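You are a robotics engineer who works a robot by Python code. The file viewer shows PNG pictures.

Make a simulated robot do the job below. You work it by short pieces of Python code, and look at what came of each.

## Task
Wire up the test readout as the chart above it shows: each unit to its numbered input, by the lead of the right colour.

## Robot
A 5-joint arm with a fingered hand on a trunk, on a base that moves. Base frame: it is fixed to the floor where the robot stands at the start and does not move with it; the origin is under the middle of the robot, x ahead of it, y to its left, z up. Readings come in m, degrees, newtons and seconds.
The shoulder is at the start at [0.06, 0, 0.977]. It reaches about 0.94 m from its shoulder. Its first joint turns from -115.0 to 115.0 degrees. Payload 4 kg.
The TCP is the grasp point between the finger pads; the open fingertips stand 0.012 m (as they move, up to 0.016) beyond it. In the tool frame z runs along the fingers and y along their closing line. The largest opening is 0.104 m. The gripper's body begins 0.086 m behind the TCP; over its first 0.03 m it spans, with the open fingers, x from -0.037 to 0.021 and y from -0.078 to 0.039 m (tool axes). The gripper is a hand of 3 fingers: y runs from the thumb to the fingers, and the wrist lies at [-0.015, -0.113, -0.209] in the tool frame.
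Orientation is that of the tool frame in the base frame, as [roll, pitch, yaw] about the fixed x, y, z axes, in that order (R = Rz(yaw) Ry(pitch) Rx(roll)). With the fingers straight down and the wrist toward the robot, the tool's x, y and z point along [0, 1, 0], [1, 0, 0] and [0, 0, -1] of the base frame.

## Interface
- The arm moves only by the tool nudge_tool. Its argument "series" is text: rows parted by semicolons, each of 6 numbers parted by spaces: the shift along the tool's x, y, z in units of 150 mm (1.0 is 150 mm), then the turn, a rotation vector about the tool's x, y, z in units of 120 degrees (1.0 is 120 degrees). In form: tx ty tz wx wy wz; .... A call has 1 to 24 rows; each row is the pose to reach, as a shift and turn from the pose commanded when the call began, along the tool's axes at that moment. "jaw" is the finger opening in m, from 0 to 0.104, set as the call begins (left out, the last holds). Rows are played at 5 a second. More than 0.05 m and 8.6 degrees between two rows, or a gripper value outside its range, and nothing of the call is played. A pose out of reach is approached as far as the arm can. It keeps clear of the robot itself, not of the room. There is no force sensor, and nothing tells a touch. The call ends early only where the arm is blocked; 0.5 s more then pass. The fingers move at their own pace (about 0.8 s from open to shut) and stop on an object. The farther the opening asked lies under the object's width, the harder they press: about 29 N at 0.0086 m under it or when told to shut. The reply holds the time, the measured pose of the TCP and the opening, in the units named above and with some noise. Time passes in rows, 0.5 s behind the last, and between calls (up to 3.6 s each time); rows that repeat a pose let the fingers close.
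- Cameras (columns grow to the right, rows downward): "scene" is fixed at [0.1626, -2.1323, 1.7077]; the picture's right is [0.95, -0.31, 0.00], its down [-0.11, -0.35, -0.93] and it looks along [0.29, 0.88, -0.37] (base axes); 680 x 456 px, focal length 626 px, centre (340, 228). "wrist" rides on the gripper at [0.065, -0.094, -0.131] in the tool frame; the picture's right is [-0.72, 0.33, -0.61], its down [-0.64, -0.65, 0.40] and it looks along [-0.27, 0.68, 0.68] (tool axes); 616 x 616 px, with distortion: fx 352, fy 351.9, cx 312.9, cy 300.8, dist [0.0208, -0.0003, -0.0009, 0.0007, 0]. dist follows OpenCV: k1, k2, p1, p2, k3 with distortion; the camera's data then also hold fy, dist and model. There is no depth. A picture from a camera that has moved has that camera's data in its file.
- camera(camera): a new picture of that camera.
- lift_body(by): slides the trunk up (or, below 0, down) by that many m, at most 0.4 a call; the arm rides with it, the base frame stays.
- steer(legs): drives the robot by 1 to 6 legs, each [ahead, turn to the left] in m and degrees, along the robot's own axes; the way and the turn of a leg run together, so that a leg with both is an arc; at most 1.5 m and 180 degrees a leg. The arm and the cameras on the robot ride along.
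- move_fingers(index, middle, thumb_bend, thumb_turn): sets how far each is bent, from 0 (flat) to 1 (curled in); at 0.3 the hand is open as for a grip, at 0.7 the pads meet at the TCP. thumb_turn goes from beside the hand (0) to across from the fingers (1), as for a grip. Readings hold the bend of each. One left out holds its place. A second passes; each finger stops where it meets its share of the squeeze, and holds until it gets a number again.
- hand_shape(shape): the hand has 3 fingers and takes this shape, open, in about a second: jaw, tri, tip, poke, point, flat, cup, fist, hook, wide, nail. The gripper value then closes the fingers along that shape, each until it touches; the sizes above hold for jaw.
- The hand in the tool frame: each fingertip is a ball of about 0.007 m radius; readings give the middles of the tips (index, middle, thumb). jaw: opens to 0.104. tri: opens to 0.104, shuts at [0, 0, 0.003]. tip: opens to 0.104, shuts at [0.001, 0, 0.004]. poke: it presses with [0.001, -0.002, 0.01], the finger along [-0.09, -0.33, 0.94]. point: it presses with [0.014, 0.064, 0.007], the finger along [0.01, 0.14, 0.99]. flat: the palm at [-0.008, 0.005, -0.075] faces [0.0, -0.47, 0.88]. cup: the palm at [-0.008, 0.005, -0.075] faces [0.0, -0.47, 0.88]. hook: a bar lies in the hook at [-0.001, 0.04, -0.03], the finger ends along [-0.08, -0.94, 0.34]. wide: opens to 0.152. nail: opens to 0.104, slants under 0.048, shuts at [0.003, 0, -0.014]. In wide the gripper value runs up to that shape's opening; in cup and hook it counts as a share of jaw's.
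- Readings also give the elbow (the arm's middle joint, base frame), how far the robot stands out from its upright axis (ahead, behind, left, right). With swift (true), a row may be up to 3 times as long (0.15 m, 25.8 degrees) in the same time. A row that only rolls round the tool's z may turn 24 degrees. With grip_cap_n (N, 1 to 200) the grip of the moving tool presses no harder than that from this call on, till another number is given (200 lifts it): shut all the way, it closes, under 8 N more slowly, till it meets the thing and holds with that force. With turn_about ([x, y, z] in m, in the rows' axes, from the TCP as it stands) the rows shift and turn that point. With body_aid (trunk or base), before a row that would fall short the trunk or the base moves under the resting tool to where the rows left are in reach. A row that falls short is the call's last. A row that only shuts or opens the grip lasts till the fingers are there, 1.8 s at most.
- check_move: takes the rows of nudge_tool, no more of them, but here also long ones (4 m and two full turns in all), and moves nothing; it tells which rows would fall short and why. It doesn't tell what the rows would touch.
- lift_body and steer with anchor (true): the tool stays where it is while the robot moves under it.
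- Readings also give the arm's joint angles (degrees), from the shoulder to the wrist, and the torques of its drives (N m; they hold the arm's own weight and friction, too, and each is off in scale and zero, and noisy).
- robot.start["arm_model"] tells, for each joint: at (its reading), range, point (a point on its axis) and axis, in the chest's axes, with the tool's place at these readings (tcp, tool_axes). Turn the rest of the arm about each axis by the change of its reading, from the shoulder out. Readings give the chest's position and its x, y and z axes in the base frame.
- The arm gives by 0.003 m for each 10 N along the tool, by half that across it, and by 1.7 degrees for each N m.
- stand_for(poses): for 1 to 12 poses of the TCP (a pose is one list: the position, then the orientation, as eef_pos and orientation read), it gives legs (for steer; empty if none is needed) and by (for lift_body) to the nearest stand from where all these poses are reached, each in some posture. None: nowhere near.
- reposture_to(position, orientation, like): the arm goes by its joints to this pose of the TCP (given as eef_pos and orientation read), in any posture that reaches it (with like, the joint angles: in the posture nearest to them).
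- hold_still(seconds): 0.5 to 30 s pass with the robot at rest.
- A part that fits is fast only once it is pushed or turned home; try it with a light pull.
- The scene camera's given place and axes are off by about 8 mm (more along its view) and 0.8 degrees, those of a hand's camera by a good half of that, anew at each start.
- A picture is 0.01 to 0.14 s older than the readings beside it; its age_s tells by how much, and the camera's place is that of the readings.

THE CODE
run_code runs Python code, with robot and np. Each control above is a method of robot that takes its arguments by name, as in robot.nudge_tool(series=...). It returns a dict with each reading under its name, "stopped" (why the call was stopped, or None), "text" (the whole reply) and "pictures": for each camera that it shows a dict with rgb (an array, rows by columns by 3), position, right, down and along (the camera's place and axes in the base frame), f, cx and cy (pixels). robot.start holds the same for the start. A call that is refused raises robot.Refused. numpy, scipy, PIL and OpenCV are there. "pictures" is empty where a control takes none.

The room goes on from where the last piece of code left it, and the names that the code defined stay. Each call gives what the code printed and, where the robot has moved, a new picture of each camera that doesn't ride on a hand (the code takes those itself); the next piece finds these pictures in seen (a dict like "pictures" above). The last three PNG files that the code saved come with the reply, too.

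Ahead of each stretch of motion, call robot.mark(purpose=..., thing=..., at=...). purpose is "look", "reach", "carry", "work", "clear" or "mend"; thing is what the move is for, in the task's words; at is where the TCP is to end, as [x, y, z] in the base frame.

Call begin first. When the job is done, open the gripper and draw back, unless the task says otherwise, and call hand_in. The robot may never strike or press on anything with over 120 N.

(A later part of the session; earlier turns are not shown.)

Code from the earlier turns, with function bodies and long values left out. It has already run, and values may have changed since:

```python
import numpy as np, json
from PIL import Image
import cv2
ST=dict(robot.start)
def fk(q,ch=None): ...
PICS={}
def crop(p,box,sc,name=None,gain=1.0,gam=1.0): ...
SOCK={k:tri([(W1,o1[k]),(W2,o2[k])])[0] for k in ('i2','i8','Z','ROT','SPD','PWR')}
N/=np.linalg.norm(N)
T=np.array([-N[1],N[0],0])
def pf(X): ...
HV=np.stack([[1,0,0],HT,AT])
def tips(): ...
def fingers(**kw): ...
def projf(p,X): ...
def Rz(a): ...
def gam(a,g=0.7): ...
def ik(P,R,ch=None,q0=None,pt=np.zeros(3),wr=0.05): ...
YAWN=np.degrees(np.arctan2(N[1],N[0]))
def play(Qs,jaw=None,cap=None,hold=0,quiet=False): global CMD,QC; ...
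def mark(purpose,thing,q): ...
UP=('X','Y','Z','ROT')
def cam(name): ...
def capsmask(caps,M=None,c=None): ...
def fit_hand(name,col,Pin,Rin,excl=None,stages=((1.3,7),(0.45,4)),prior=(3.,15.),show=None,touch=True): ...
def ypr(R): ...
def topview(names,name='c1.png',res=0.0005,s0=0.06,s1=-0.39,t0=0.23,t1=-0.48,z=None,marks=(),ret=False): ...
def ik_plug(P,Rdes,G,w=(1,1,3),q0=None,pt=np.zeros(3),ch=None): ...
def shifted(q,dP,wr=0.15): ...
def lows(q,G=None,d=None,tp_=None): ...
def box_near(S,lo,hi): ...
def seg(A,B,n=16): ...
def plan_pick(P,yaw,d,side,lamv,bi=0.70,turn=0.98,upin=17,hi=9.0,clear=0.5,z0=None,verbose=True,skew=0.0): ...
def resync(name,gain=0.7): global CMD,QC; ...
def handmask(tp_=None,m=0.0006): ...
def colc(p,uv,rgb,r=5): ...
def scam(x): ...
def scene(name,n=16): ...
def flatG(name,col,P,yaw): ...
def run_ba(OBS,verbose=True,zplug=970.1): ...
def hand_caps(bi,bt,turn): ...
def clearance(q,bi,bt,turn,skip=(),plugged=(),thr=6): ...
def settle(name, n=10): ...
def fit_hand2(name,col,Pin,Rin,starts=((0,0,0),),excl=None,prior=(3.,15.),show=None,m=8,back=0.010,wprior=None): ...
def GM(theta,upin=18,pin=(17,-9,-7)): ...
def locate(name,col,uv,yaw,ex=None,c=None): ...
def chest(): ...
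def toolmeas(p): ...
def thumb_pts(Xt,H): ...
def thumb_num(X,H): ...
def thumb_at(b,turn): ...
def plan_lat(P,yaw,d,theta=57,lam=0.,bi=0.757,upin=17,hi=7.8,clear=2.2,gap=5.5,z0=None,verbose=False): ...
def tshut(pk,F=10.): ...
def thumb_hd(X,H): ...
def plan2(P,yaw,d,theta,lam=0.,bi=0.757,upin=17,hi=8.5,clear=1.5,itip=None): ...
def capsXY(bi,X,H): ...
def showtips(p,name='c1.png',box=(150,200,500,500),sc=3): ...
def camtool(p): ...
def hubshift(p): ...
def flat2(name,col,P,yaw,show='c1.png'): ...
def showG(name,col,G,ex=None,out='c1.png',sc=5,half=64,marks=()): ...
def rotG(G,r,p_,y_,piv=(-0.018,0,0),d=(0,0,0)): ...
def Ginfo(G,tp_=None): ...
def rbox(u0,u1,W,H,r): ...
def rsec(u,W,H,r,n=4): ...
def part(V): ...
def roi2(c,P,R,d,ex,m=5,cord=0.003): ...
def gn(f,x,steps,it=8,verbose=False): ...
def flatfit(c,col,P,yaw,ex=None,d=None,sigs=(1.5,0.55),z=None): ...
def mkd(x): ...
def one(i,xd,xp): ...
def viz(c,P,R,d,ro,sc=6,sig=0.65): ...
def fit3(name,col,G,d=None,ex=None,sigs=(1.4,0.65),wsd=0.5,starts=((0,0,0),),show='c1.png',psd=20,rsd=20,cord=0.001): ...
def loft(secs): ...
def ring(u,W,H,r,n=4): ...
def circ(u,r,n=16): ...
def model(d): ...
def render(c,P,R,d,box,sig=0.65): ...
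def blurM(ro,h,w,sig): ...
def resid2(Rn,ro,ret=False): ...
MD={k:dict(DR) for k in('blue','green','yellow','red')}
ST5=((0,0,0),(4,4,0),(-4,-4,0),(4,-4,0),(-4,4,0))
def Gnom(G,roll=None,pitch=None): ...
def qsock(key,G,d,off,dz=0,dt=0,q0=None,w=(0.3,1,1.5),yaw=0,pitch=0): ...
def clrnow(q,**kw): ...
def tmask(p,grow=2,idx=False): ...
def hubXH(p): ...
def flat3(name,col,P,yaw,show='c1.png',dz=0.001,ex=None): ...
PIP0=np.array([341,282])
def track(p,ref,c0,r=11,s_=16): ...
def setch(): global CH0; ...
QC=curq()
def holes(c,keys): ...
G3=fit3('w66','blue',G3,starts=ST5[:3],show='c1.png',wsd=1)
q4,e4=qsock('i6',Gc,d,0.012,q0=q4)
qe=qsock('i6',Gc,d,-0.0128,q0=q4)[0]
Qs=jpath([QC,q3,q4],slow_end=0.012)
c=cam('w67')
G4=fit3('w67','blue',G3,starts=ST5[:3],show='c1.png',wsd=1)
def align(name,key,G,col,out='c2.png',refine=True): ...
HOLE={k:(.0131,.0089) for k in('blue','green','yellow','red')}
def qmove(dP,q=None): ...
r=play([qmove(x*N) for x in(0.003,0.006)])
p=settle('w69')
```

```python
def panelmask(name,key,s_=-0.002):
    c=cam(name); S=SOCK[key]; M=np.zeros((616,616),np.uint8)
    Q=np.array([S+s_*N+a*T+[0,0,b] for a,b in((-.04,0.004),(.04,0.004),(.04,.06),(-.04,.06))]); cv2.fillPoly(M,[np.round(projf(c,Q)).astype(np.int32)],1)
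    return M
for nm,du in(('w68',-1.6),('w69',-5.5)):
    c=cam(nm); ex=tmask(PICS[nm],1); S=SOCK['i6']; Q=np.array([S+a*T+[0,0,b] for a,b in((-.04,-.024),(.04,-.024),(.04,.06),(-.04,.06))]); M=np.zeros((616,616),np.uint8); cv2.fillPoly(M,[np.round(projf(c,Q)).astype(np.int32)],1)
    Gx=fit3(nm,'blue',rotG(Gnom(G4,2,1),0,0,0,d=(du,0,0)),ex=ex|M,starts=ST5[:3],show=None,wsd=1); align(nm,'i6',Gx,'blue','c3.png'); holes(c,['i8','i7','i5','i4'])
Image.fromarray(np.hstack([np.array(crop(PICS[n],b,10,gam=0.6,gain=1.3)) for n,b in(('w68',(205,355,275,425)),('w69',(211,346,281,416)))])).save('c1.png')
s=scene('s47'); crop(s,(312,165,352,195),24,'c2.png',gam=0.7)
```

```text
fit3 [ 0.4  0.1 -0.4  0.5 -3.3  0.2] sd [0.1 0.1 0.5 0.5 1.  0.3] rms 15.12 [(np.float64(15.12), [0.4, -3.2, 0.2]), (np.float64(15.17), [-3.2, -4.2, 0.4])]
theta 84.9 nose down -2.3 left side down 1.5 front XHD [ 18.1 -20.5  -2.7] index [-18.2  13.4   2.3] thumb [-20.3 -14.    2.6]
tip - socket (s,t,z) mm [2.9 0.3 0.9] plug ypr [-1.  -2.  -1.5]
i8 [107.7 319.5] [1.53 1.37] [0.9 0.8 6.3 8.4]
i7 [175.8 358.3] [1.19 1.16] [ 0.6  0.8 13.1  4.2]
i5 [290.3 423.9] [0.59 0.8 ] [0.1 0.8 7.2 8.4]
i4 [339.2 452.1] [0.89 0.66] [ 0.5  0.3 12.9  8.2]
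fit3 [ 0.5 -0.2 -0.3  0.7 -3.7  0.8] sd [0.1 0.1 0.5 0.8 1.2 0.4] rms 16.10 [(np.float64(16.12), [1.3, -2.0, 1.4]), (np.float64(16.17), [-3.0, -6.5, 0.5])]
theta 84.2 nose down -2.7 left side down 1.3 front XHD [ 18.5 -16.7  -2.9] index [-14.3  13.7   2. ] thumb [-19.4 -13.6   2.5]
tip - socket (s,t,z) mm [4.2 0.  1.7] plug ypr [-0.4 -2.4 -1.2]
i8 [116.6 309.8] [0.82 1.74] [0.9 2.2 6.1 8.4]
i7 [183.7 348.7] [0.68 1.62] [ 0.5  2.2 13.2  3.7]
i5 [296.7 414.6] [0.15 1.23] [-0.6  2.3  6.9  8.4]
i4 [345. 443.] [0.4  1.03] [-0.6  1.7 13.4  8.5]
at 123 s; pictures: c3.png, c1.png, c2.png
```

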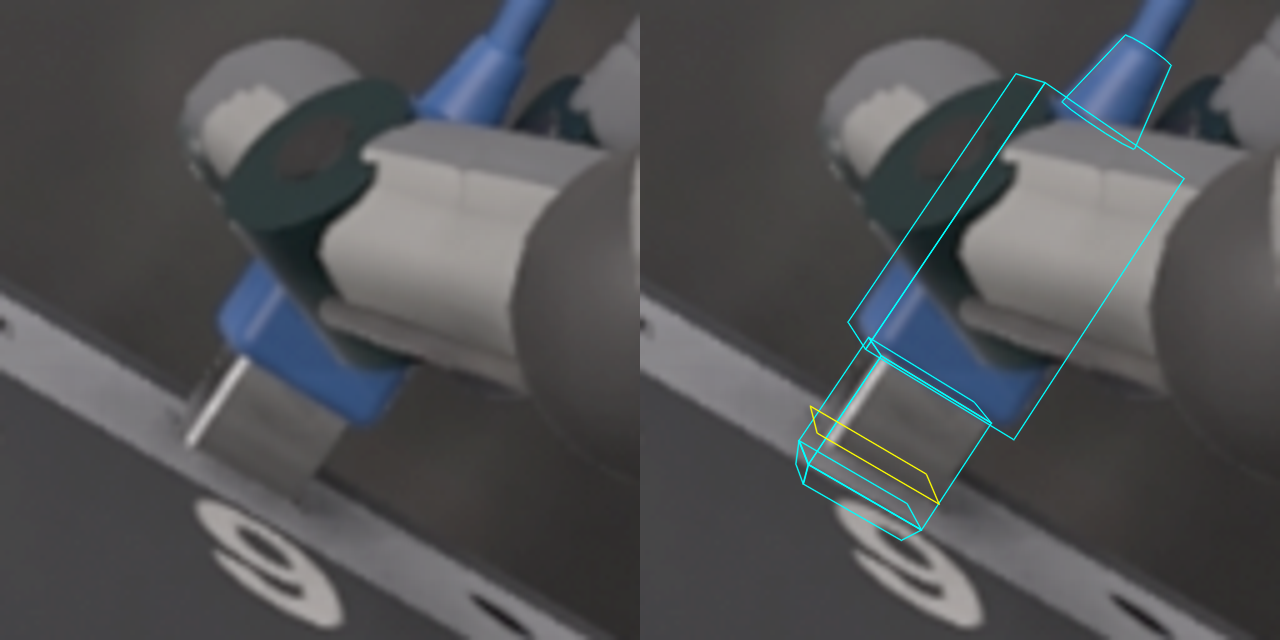

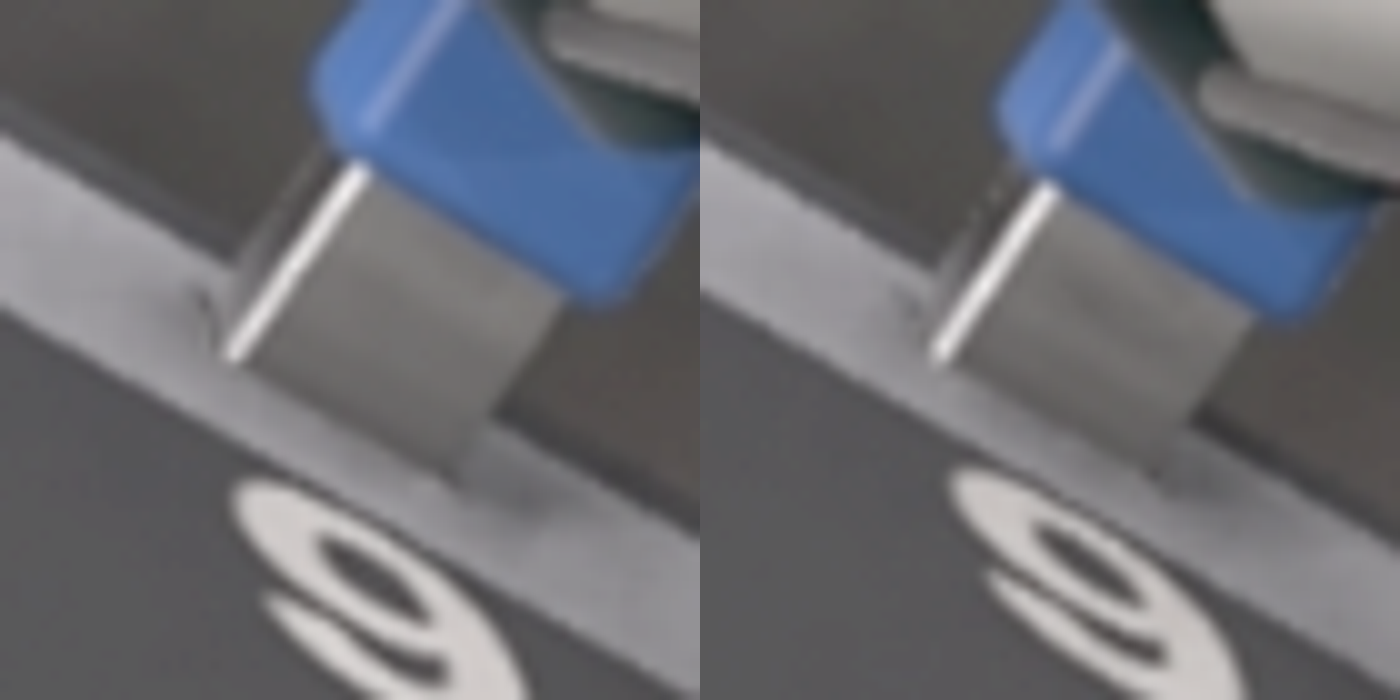

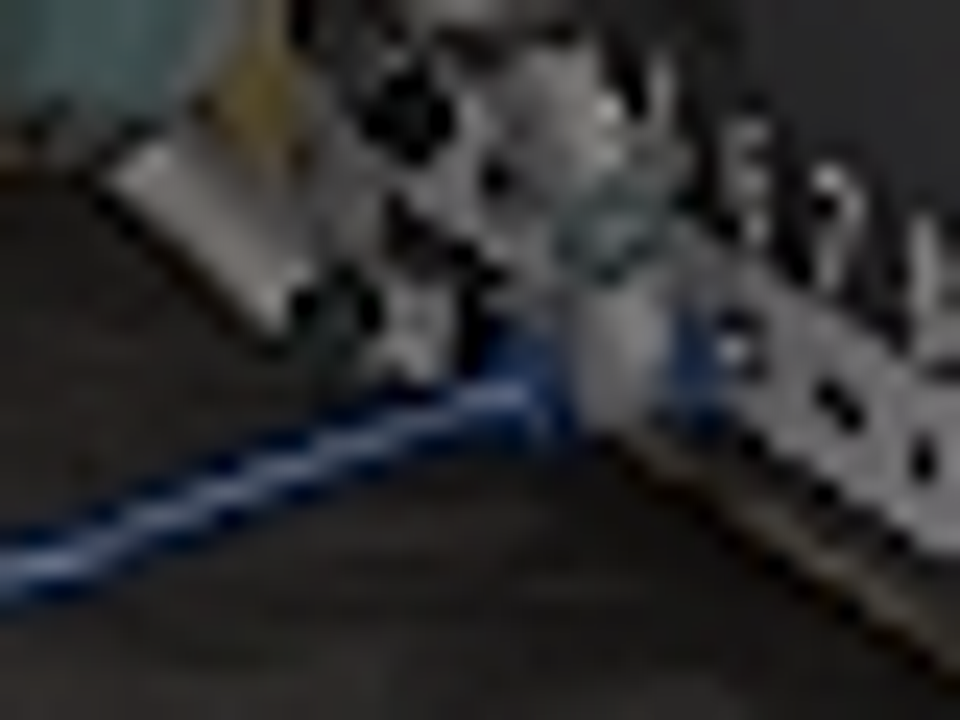

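```python
fingers(thumb_turn=0.845); p=settle('w70'); print(ST['time_s'],ST['joint torques'],hubXH(p),track(p['rgb'],PICS['w56']['rgb'],PIP0))
def infit(nm,key,col,G,show='c2.png'):
    c=cam(nm); ex=tmask(PICS[nm],1); S=SOCK[key]; lo=-.024 if key not in UP else -.104
    Q=np.array([S+a*T+[0,0,b] for a,b in((-.04,lo),(.04,lo),(.04,.06),(-.04,.06))]); M=np.zeros((616,616),np.uint8); cv2.fillPoly(M,[np.round(projf(c,Q)).astype(np.int32)],1)
    Gx=fit3(nm,col,G,ex=ex|M,starts=ST5[:1],show=None,wsd=0.5,psd=4,rsd=4); align(nm,key,Gx,col,show); return Gx
G5=infit('w70','i6','blue',Gx)
```

```text
bend [0.75, 1.0, 0.75, 0.88] stopped None gap 0.0108 
 tips tool [[5.4, -4.9, -4.8], [-10.0, -7.5, -57.9], [31.1, -3.2, -4.2]] 
 XHD [[5.4, -1.0, -6.8], [-10.0, 28.9, -50.8], [31.1, -0.0, -5.3]]
124.2 [-0.52, -23.98, -1.35, -8.62, -0.11, -1.24, -0.44] [28.6 -5.9] (np.int64(2), np.int64(1), 0.95)
fit3 [ 0.7  2.5 -0.5  0.9  0.9 -1.9] sd [0.1 0.1 0.4 0.9 1.1 0.4] rms 16.97 []
theta 86.2 nose down -1.8 left side down 0.3 front XHD [ 16.5 -17.3  -2.2] index [-15.3  12.2   5.1] thumb [-18.1 -13.4   3.6]
tip - socket (s,t,z) mm [4.4 0.4 0.8] plug ypr [-2.5 -1.6 -0.2]
at 124 s; pictures: scene, c2.png
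```

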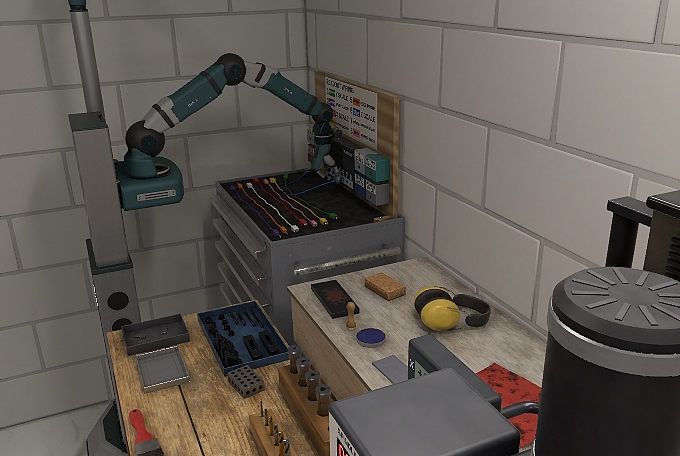

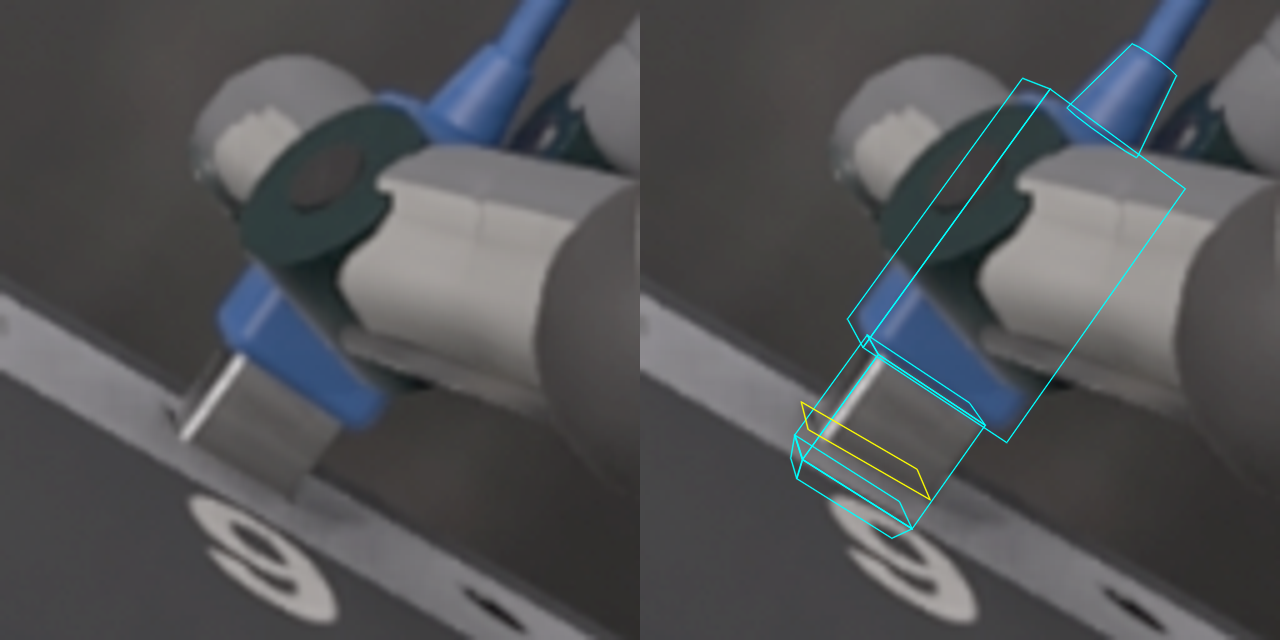

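```python
r=play([qmove(0.001*N-0.002*T),qmove(0.003*N-0.002*T),qmove(0.005*N-0.002*T)]); print(r['joint torques'],(tips()@HV.T*1000).round(1).tolist())
p=settle('w71'); print(hubXH(p)); G5=infit('w71','i6','blue',G5)
```

```text
t 125.1 rows 3 stopped None | err mm [-2.7 -0.9  0.9] deg [-0.03  0.31 -0.11] | q [  -2.9   51.4   73.    56.  -170.8] gap 0.0107
[0.52, -23.94, -1.4, -9.65, -0.11, -2.01, -0.46] [[5.0, -0.7, -5.3], [-10.0, 28.9, -50.8], [31.1, -0.0, -5.3]]
[28.8 -6.1]
fit3 [-0.1  0.1 -0.2 -1.1 -0.7  1.2] sd [0.2 0.2 0.5 1.3 1.6 0.5] rms 20.19 []
theta 85.0 nose down -2.5 left side down 1.4 front XHD [ 16.  -17.1  -2.2] index [-15.2  12.3   4.1] thumb [-18.2 -13.6   3.5]
tip - socket (s,t,z) mm [8.6 0.5 1.7] plug ypr [-1.3 -2.2 -1.4]
at 125 s; pictures: scene, c2.png
```

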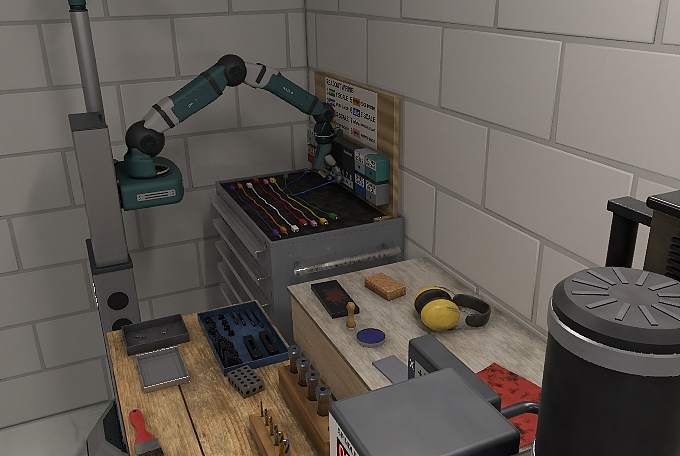

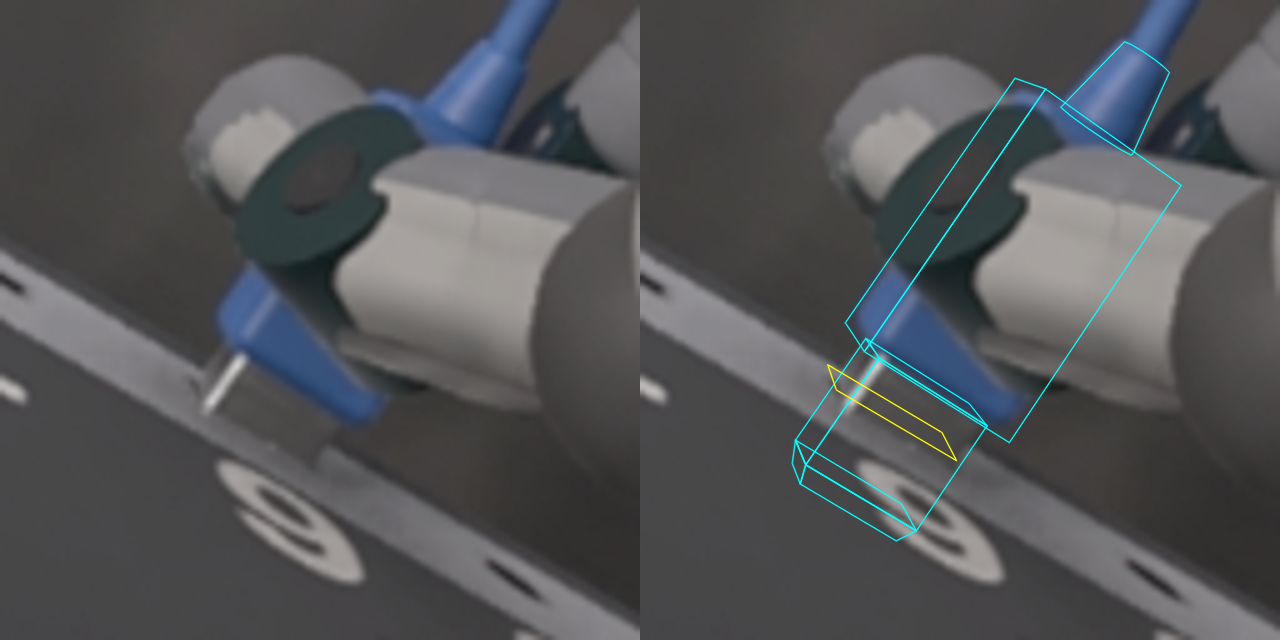

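```python
r=play([qmove(0.003*N),qmove(0.006*N)]); print(r['joint torques'],(tips()@HV.T*1000).round(1).tolist())
p=settle('w72'); print(hubXH(p)); align('w72','i6',G5,'blue')
```

```text
t 125.9 rows 2 stopped None | err mm [-2.2 -0.7  1.3] deg [-0.02  0.21 -0.09] | q [  -2.8   52.6   70.7   57.  -170.8] gap 0.0137
[1.83, -23.66, -1.31, -9.15, -0.12, -1.34, -0.41] [[6.0, -0.6, -5.6], [-10.0, 28.9, -50.8], [34.4, 2.4, -5.6]]
settled after 2
[34.3 -4.3]
tip - socket (s,t,z) mm [14.9  1.2  1.9] plug ypr [-1.3 -2.3 -1.4]
at 126 s; pictures: scene, c2.png
```

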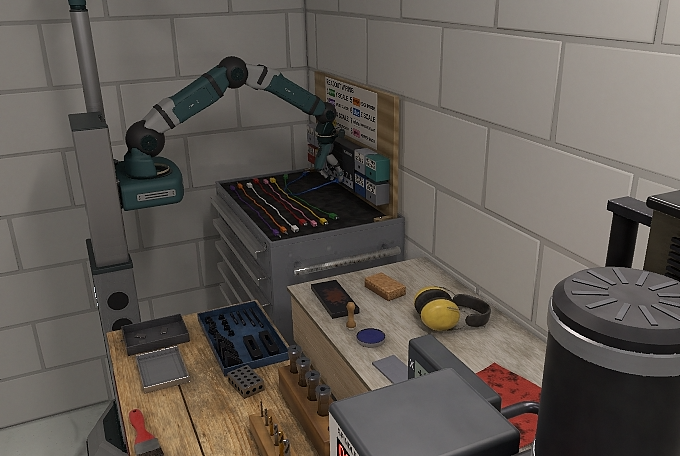

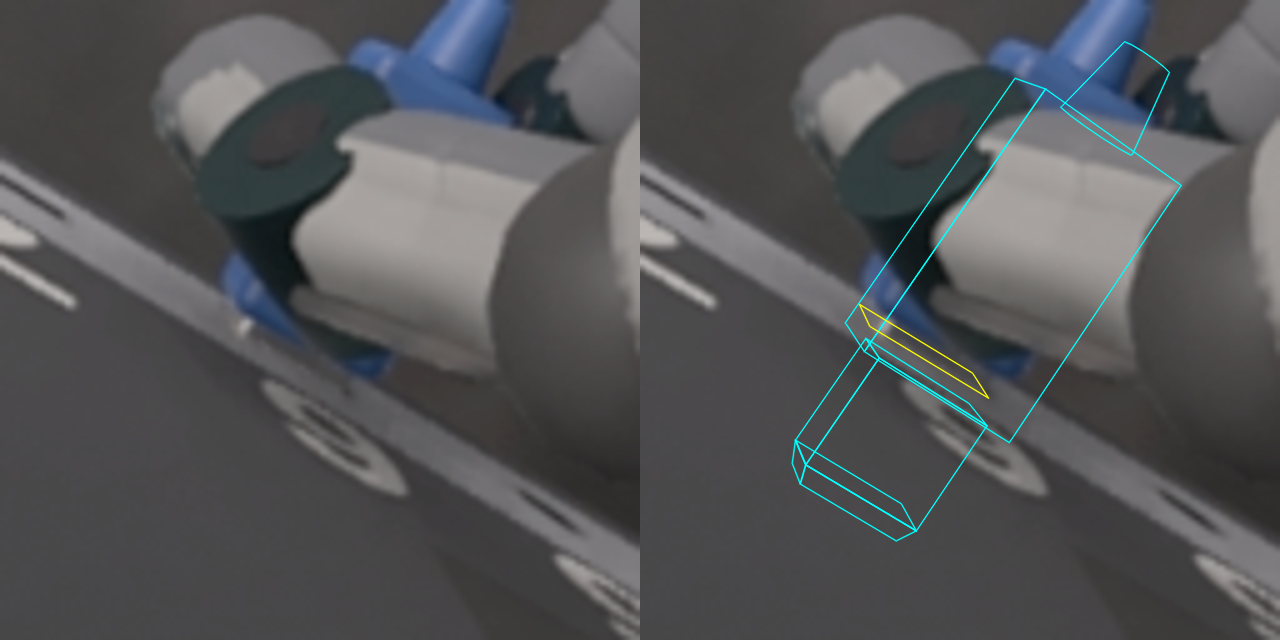

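```python
fingers(thumb_turn=0.69)
r=play([qmove(-0.006*N+0.0012*T),qmove(-0.020*N+0.0012*T),qmove(-0.028*N-0.001*T),qmove(-0.029*N-0.003*T)]); print(r['joint torques'])
fingers(thumb_turn=0.81); p=settle('w73'); print(hubXH(p),ST['joint torques'])
def Gin(name,key,col,gap=0.0):
    Pt,Rt=toolmeas(PICS[name]); return Rt.T@(SOCK[key]-gap*N-Pt),Rt.T@Rz(YAWN)
Gx=infit('w73','i6','blue',Gin('w73','i6','blue',0.002)); holes(cam('w73'),['i8','i7','i5','i4'])
```

```text
bend [0.76, 1.0, 0.75, 0.72] stopped None gap 0.0269 
 tips tool [[4.6, -8.8, -4.1], [-10.0, -7.5, -57.9], [44.5, -2.0, -7.8]] 
 XHD [[4.6, -4.6, -8.6], [-10.0, 28.9, -50.8], [44.5, 3.1, -7.4]]
t 128.5 rows 4 stopped None | err mm [-0.1 -0.6  1. ] deg [-0.04 -0.04  0.1 ] | q [  -2.7   47.9   79.7   52.4 -171. ] gap 0.0252
[1.43, -22.49, -1.19, -6.85, -0.1, -0.18, -0.24]
bend [0.75, 1.0, 0.73, 0.83] stopped None gap 0.0118 
 tips tool [[5.4, -4.1, -4.1], [-10.0, -7.5, -57.9], [31.8, -3.1, -5.0]] 
 XHD [[5.4, -0.8, -5.7], [-10.0, 28.9, -50.8], [31.8, 0.5, -5.9]]
[31.8 -5.6] [1.05, -22.35, -1.27, -6.91, -0.08, -0.27, -0.2]
fit3 [ 0.6 -1.1  0.2 -0.3  1.5  4.1] sd [0.2 0.1 0.3 0.4 1.2 0.3] rms 12.24 []
theta 79.7 nose down 1.4 left side down 0.3 front XHD [ 11.8 -40.   -1.4] index [-37.6  13.3   3.5] thumb [-43.6 -12.4   3.3]
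tip - socket (s,t,z) mm [11.3  1.1 -0.6] plug ypr [ 4.1  1.5 -0.3]
i8 [100.8 349.3] [0.8  0.55] [0.4 0.1 6.3 8.4]
i7 [169.1 386.1] [0.88 0.55] [ 0.4  0.1 13.3  4.8]
i5 [284.  448.4] [1.08 0.62] [0.6 0.  7.1 8.4]
i4 [333.1 475.3] [1.21 0.44] [ 0.9 -0.3 13.   8.7]
at 129 s; pictures: scene, c2.png
```

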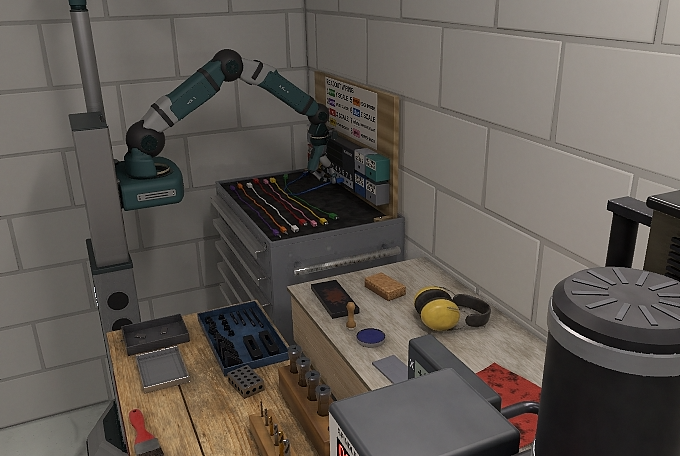

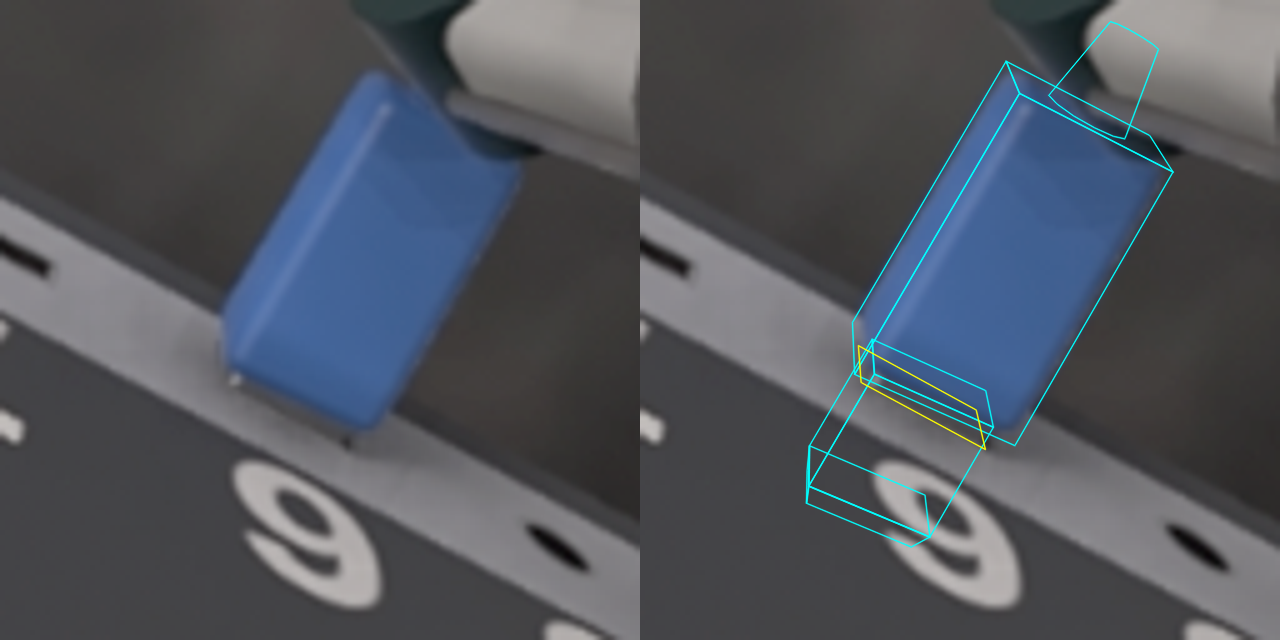

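```python
fingers(thumb_bend=0.695,thumb_turn=0.80); p=settle('w74'); print(hubXH(p))
def tipsock(name,key):
    Pt,Rt=toolmeas(PICS[name]); return [((pf(Pt+Rt@t)-pf(SOCK[key]))*1000).round(1).tolist() for t in np.array(PICS[name]['st']['fingertips'])[[0,2]]]
print(tipsock('w74','i6')); showtips(p,'c2.png',box=(180,270,400,460),sc=5)
```

```text
bend [0.75, 1.0, 0.62, 0.82] stopped None gap 0.0132 
 tips tool [[5.4, -4.1, -4.1], [-10.0, -7.5, -57.9], [30.3, -15.9, -0.1]] 
 XHD [[5.4, -0.8, -5.7], [-10.0, 28.9, -50.8], [30.3, -12.6, -9.6]]
[ 31.5 -13.1]
[[-40.2, 10.6, 4.0], [-31.2, -15.5, 7.9]]
at 131 s; pictures: scene, c2.png
```

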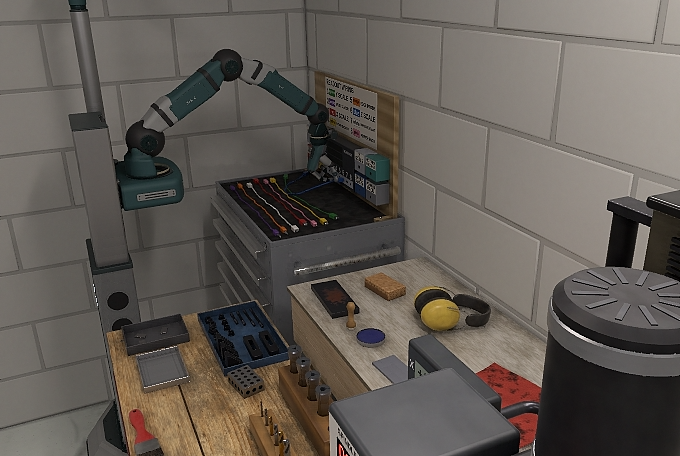

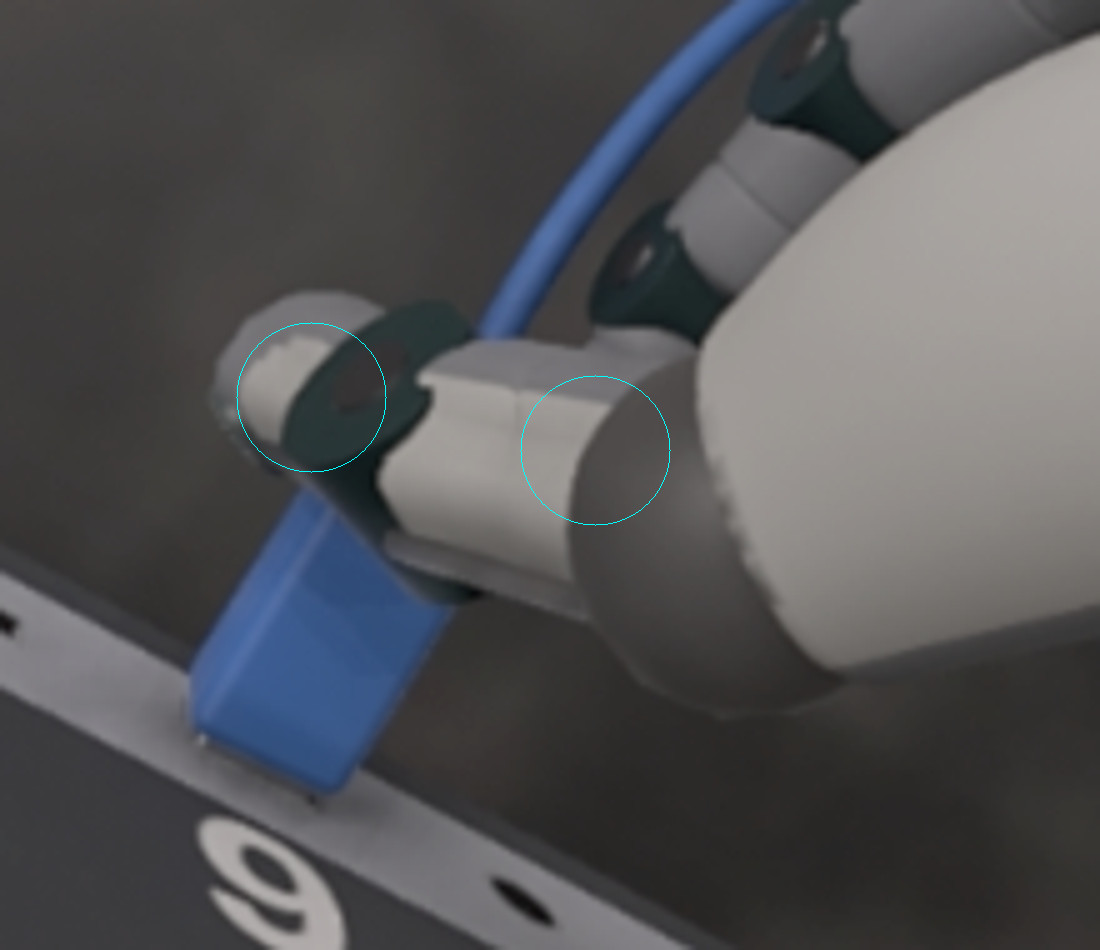

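```python
r=play([qmove(0.003*N),qmove(0.0055*N),qmove(0.0075*N)]); print(r['joint torques'],(tips()@HV.T*1000).round(1).tolist())
p=settle('w75'); print(tipsock('w75','i6')); showtips(p,'c2.png',box=(180,270,400,460),sc=5); Gx=infit('w75','i6','blue',Gin('w75','i6','blue',0.001),'c3.png'); holes(cam('w75'),['i8','i7','i5','i4'])
```

```text
t 131.7 rows 3 stopped None | err mm [-1.6 -0.6  0.2] deg [-0.02  0.21  0.13] | q [  -2.7   49.1   77.6   53.6 -170.9] gap 0.0162
[0.91, -23.61, -1.19, -9.16, -0.1, -1.53, -0.42] [[5.4, -0.3, -2.8], [-10.0, 28.9, -50.8], [28.3, -18.9, -12.8]]
[[-34.7, 10.7, 0.5], [-18.7, -14.1, 10.5]]
fit3 [-0.6  1.   0.  -1.8  1.9 -0.8] sd [0.4 0.2 0.6 2.4 3.8 1.2] rms 24.78 []
theta 84.4 nose down 1.7 left side down 1.8 front XHD [ 11.6 -34.3  -1.8] index [-33.3   9.5   0.3] thumb [-17.3 -15.4  10. ]
tip - socket (s,t,z) mm [11.2  0.6 -1. ] plug ypr [-0.8  1.9 -1.8]
i8 [109.1 338.7] [1.6  0.31] [ 0.5 -0.7  6.4  8.4]
i7 [177.1 375.9] [1.25 0.1 ] [ 0.5 -0.8 13.2  4.5]
i5 [291.3 439.1] [ 0.42 -0.41] [ 0.5 -1.   7.2  8.4]
i4 [340.2 466.3] [ 0.47 -0.73] [ 1.1 -1.6 13.   8.6]
at 132 s; pictures: scene, c2.png, c3.png
```

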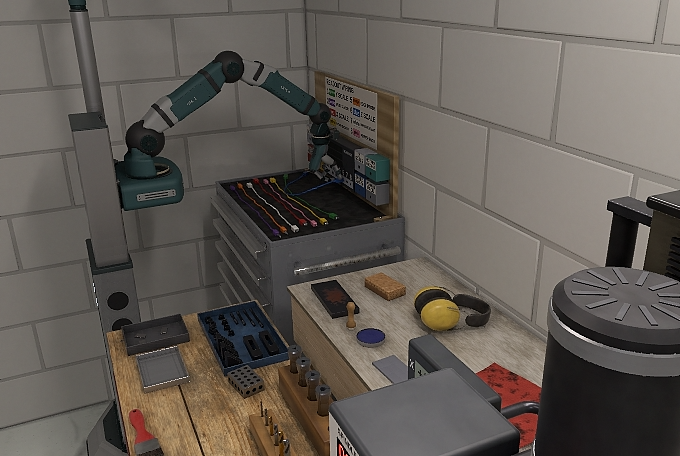

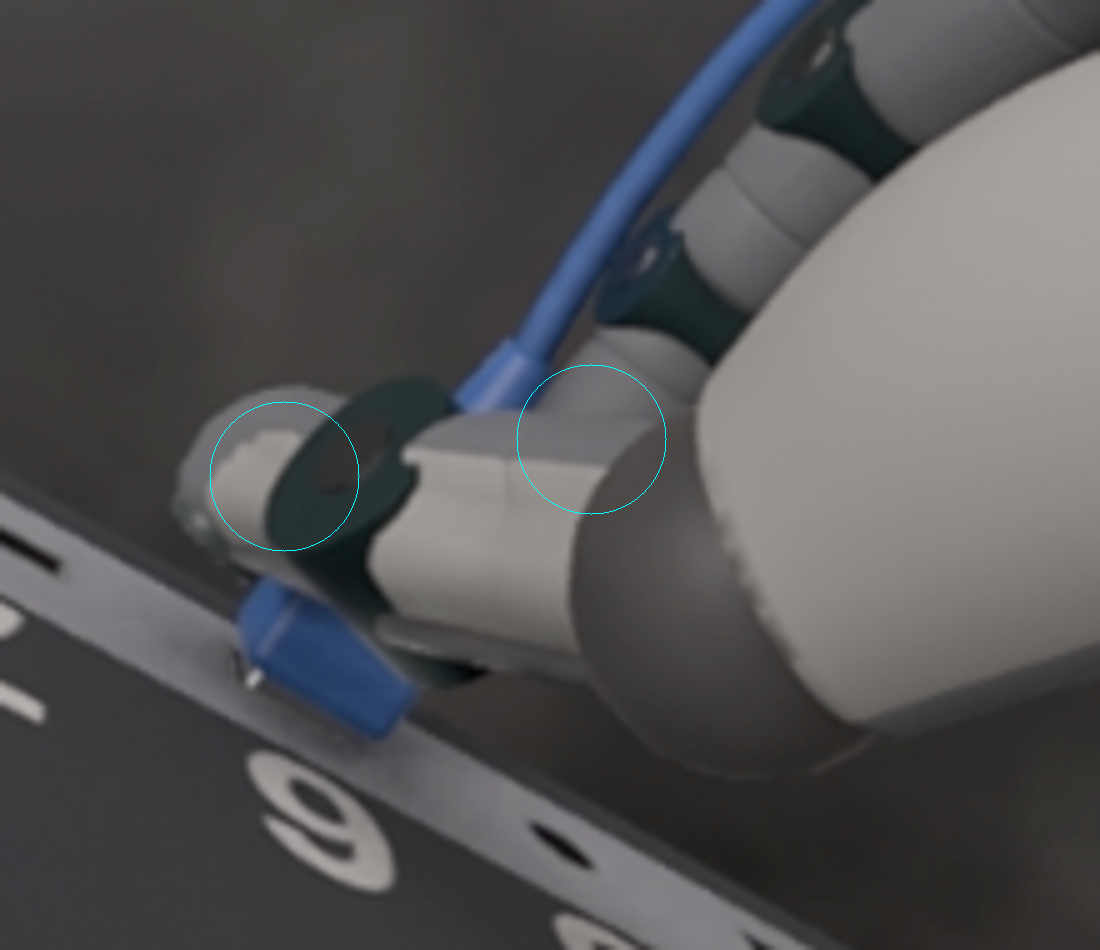

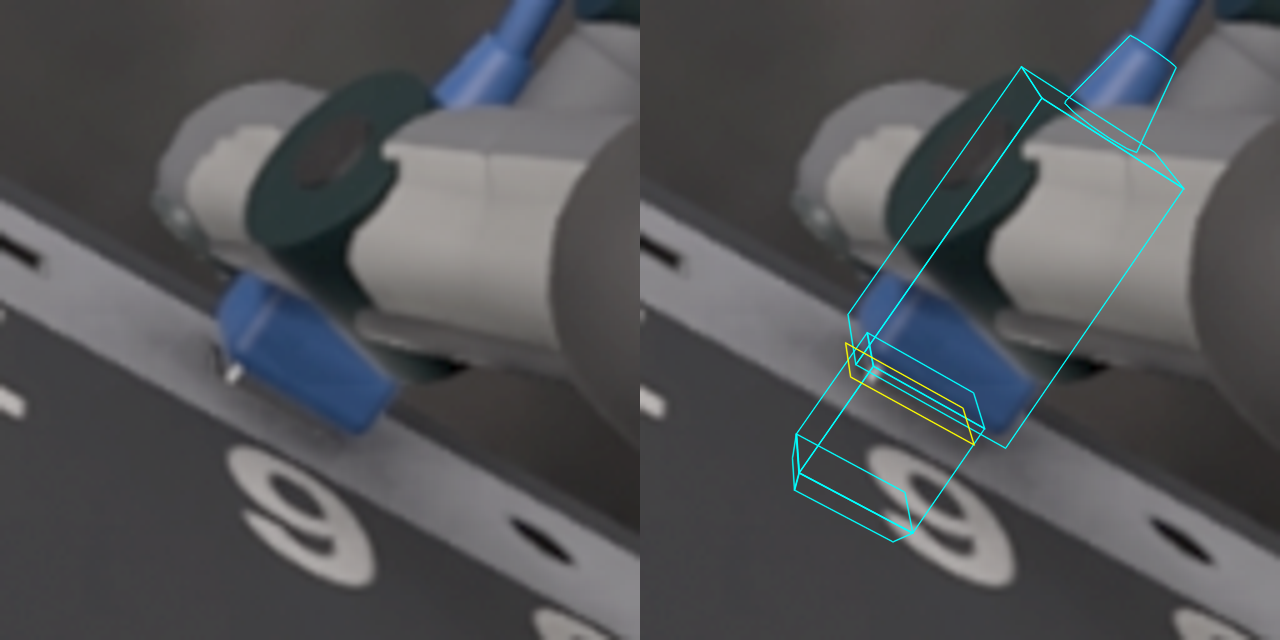

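```python
r=play([qmove(0.0022*N+[0,0,0.0008]),qmove(0.0045*N+[0,0,0.0016])]); print(r['joint torques'],(tips()@HV.T*1000).round(1).tolist())
p=settle('w76'); print(tipsock('w76','i6')); showtips(p,'c2.png',box=(180,270,400,460),sc=5)
```

```text
t 132.6 rows 2 stopped None | err mm [-5.2 -0.8 -0.2] deg [-0.08  0.41 -0.05] | q [  -2.7   49.5   76.7   54.3 -170.8] gap 0.0176
[2.39, -26.78, -1.26, -12.02, -0.1, -2.79, -0.47] [[7.3, -0.9, -4.1], [-10.0, 28.9, -50.8], [26.1, -24.1, -16.4]]
settled after 2
[[-32.9, 9.4, 3.8], [-11.9, -11.9, 16.0]]
at 133 s; pictures: scene, c2.png
```

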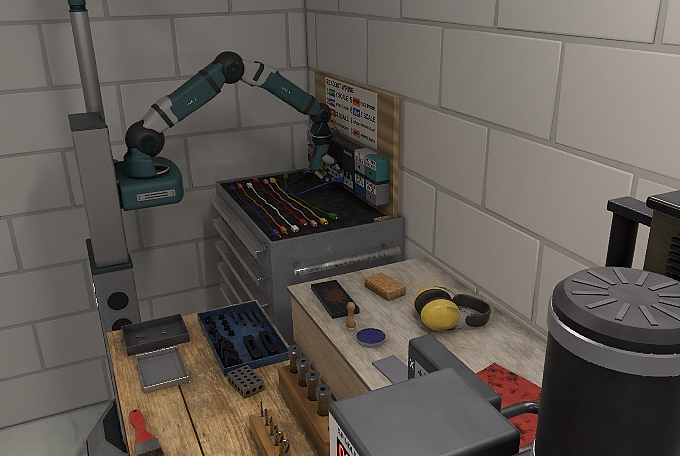

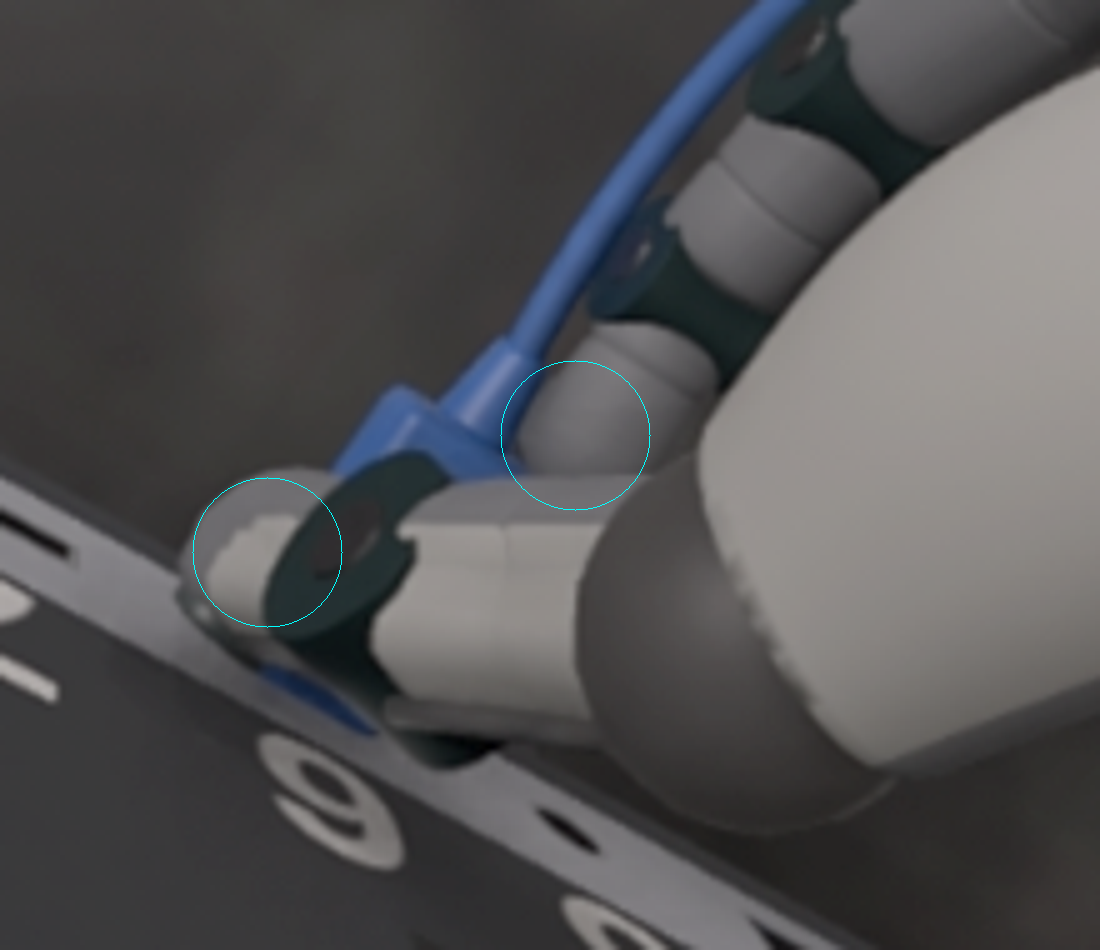

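```python
mark('clear','blue plug in input 6',qmove(-0.03*N))
r=play([qmove(-0.008*N+[0,0,0.001]),qmove(-0.022*N+0.002*T+[0,0,0.004]),qmove(-0.030*N+0.003*T+[0,0,0.008])]); print(r['joint torques'],r['bend'],(tips()@HV.T*1000).round(1).tolist())
p=settle('w77'); print(tipsock('w77','i6')); Gx=infit('w77','i6','blue',Gin('w77','i6','blue',0.0005),'c2.png'); holes(cam('w77'),['i8','i7','i5','i4']); Image.fromarray(gam(p['rgb'])).resize((1232,1232),Image.LANCZOS).save('c1.png')
```

```text
t 133.8 rows 3 stopped None | err mm [ 1.1 -1.   0.4] deg [ 0.01 -0.09  0.2 ] | q [  -3.1   44.5   84.5   51.  -170.6] gap 0.0143
[1.06, -21.23, -1.2, -7.0, -0.11, -0.21, -0.2] [0.75, 1.0, 0.56, 0.9] [[4.4, -1.9, -6.2], [-10.0, 28.9, -50.8], [20.3, -24.9, -14.9]]
[[-55.7, 14.1, 13.6], [-34.5, -4.2, 22.4]]
fit3 [ 1.   0.2 -0.   0.2  0.4  0.9] sd [0.2 0.1 0.4 0.6 2.5 0.6] rms 15.54 []
theta 82.9 nose down 0.4 left side down -0.2 front XHD [ 11.8 -59.2   7.6] index [-56.1  14.5  13.3] thumb [-35.2  -4.1  22.3]
tip - socket (s,t,z) mm [13.3  0.7 -0.2] plug ypr [0.9 0.4 0.2]
i8 [ 76.7 375.8] [0.97 0.31] [ 0.4 -0.2  6.4  8.4]
i7 [143.8 409.6] [0.8  0.23] [ 0.4 -0.2 13.3  5.1]
i5 [257.3 467.4] [0.82 0.25] [ 0.5 -0.2  7.2  8.4]
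i4 [306.  492.5] [0.9  0.08] [ 0.7 -0.4 13.   8.8]
at 134 s; pictures: scene, c2.png, c1.png
```

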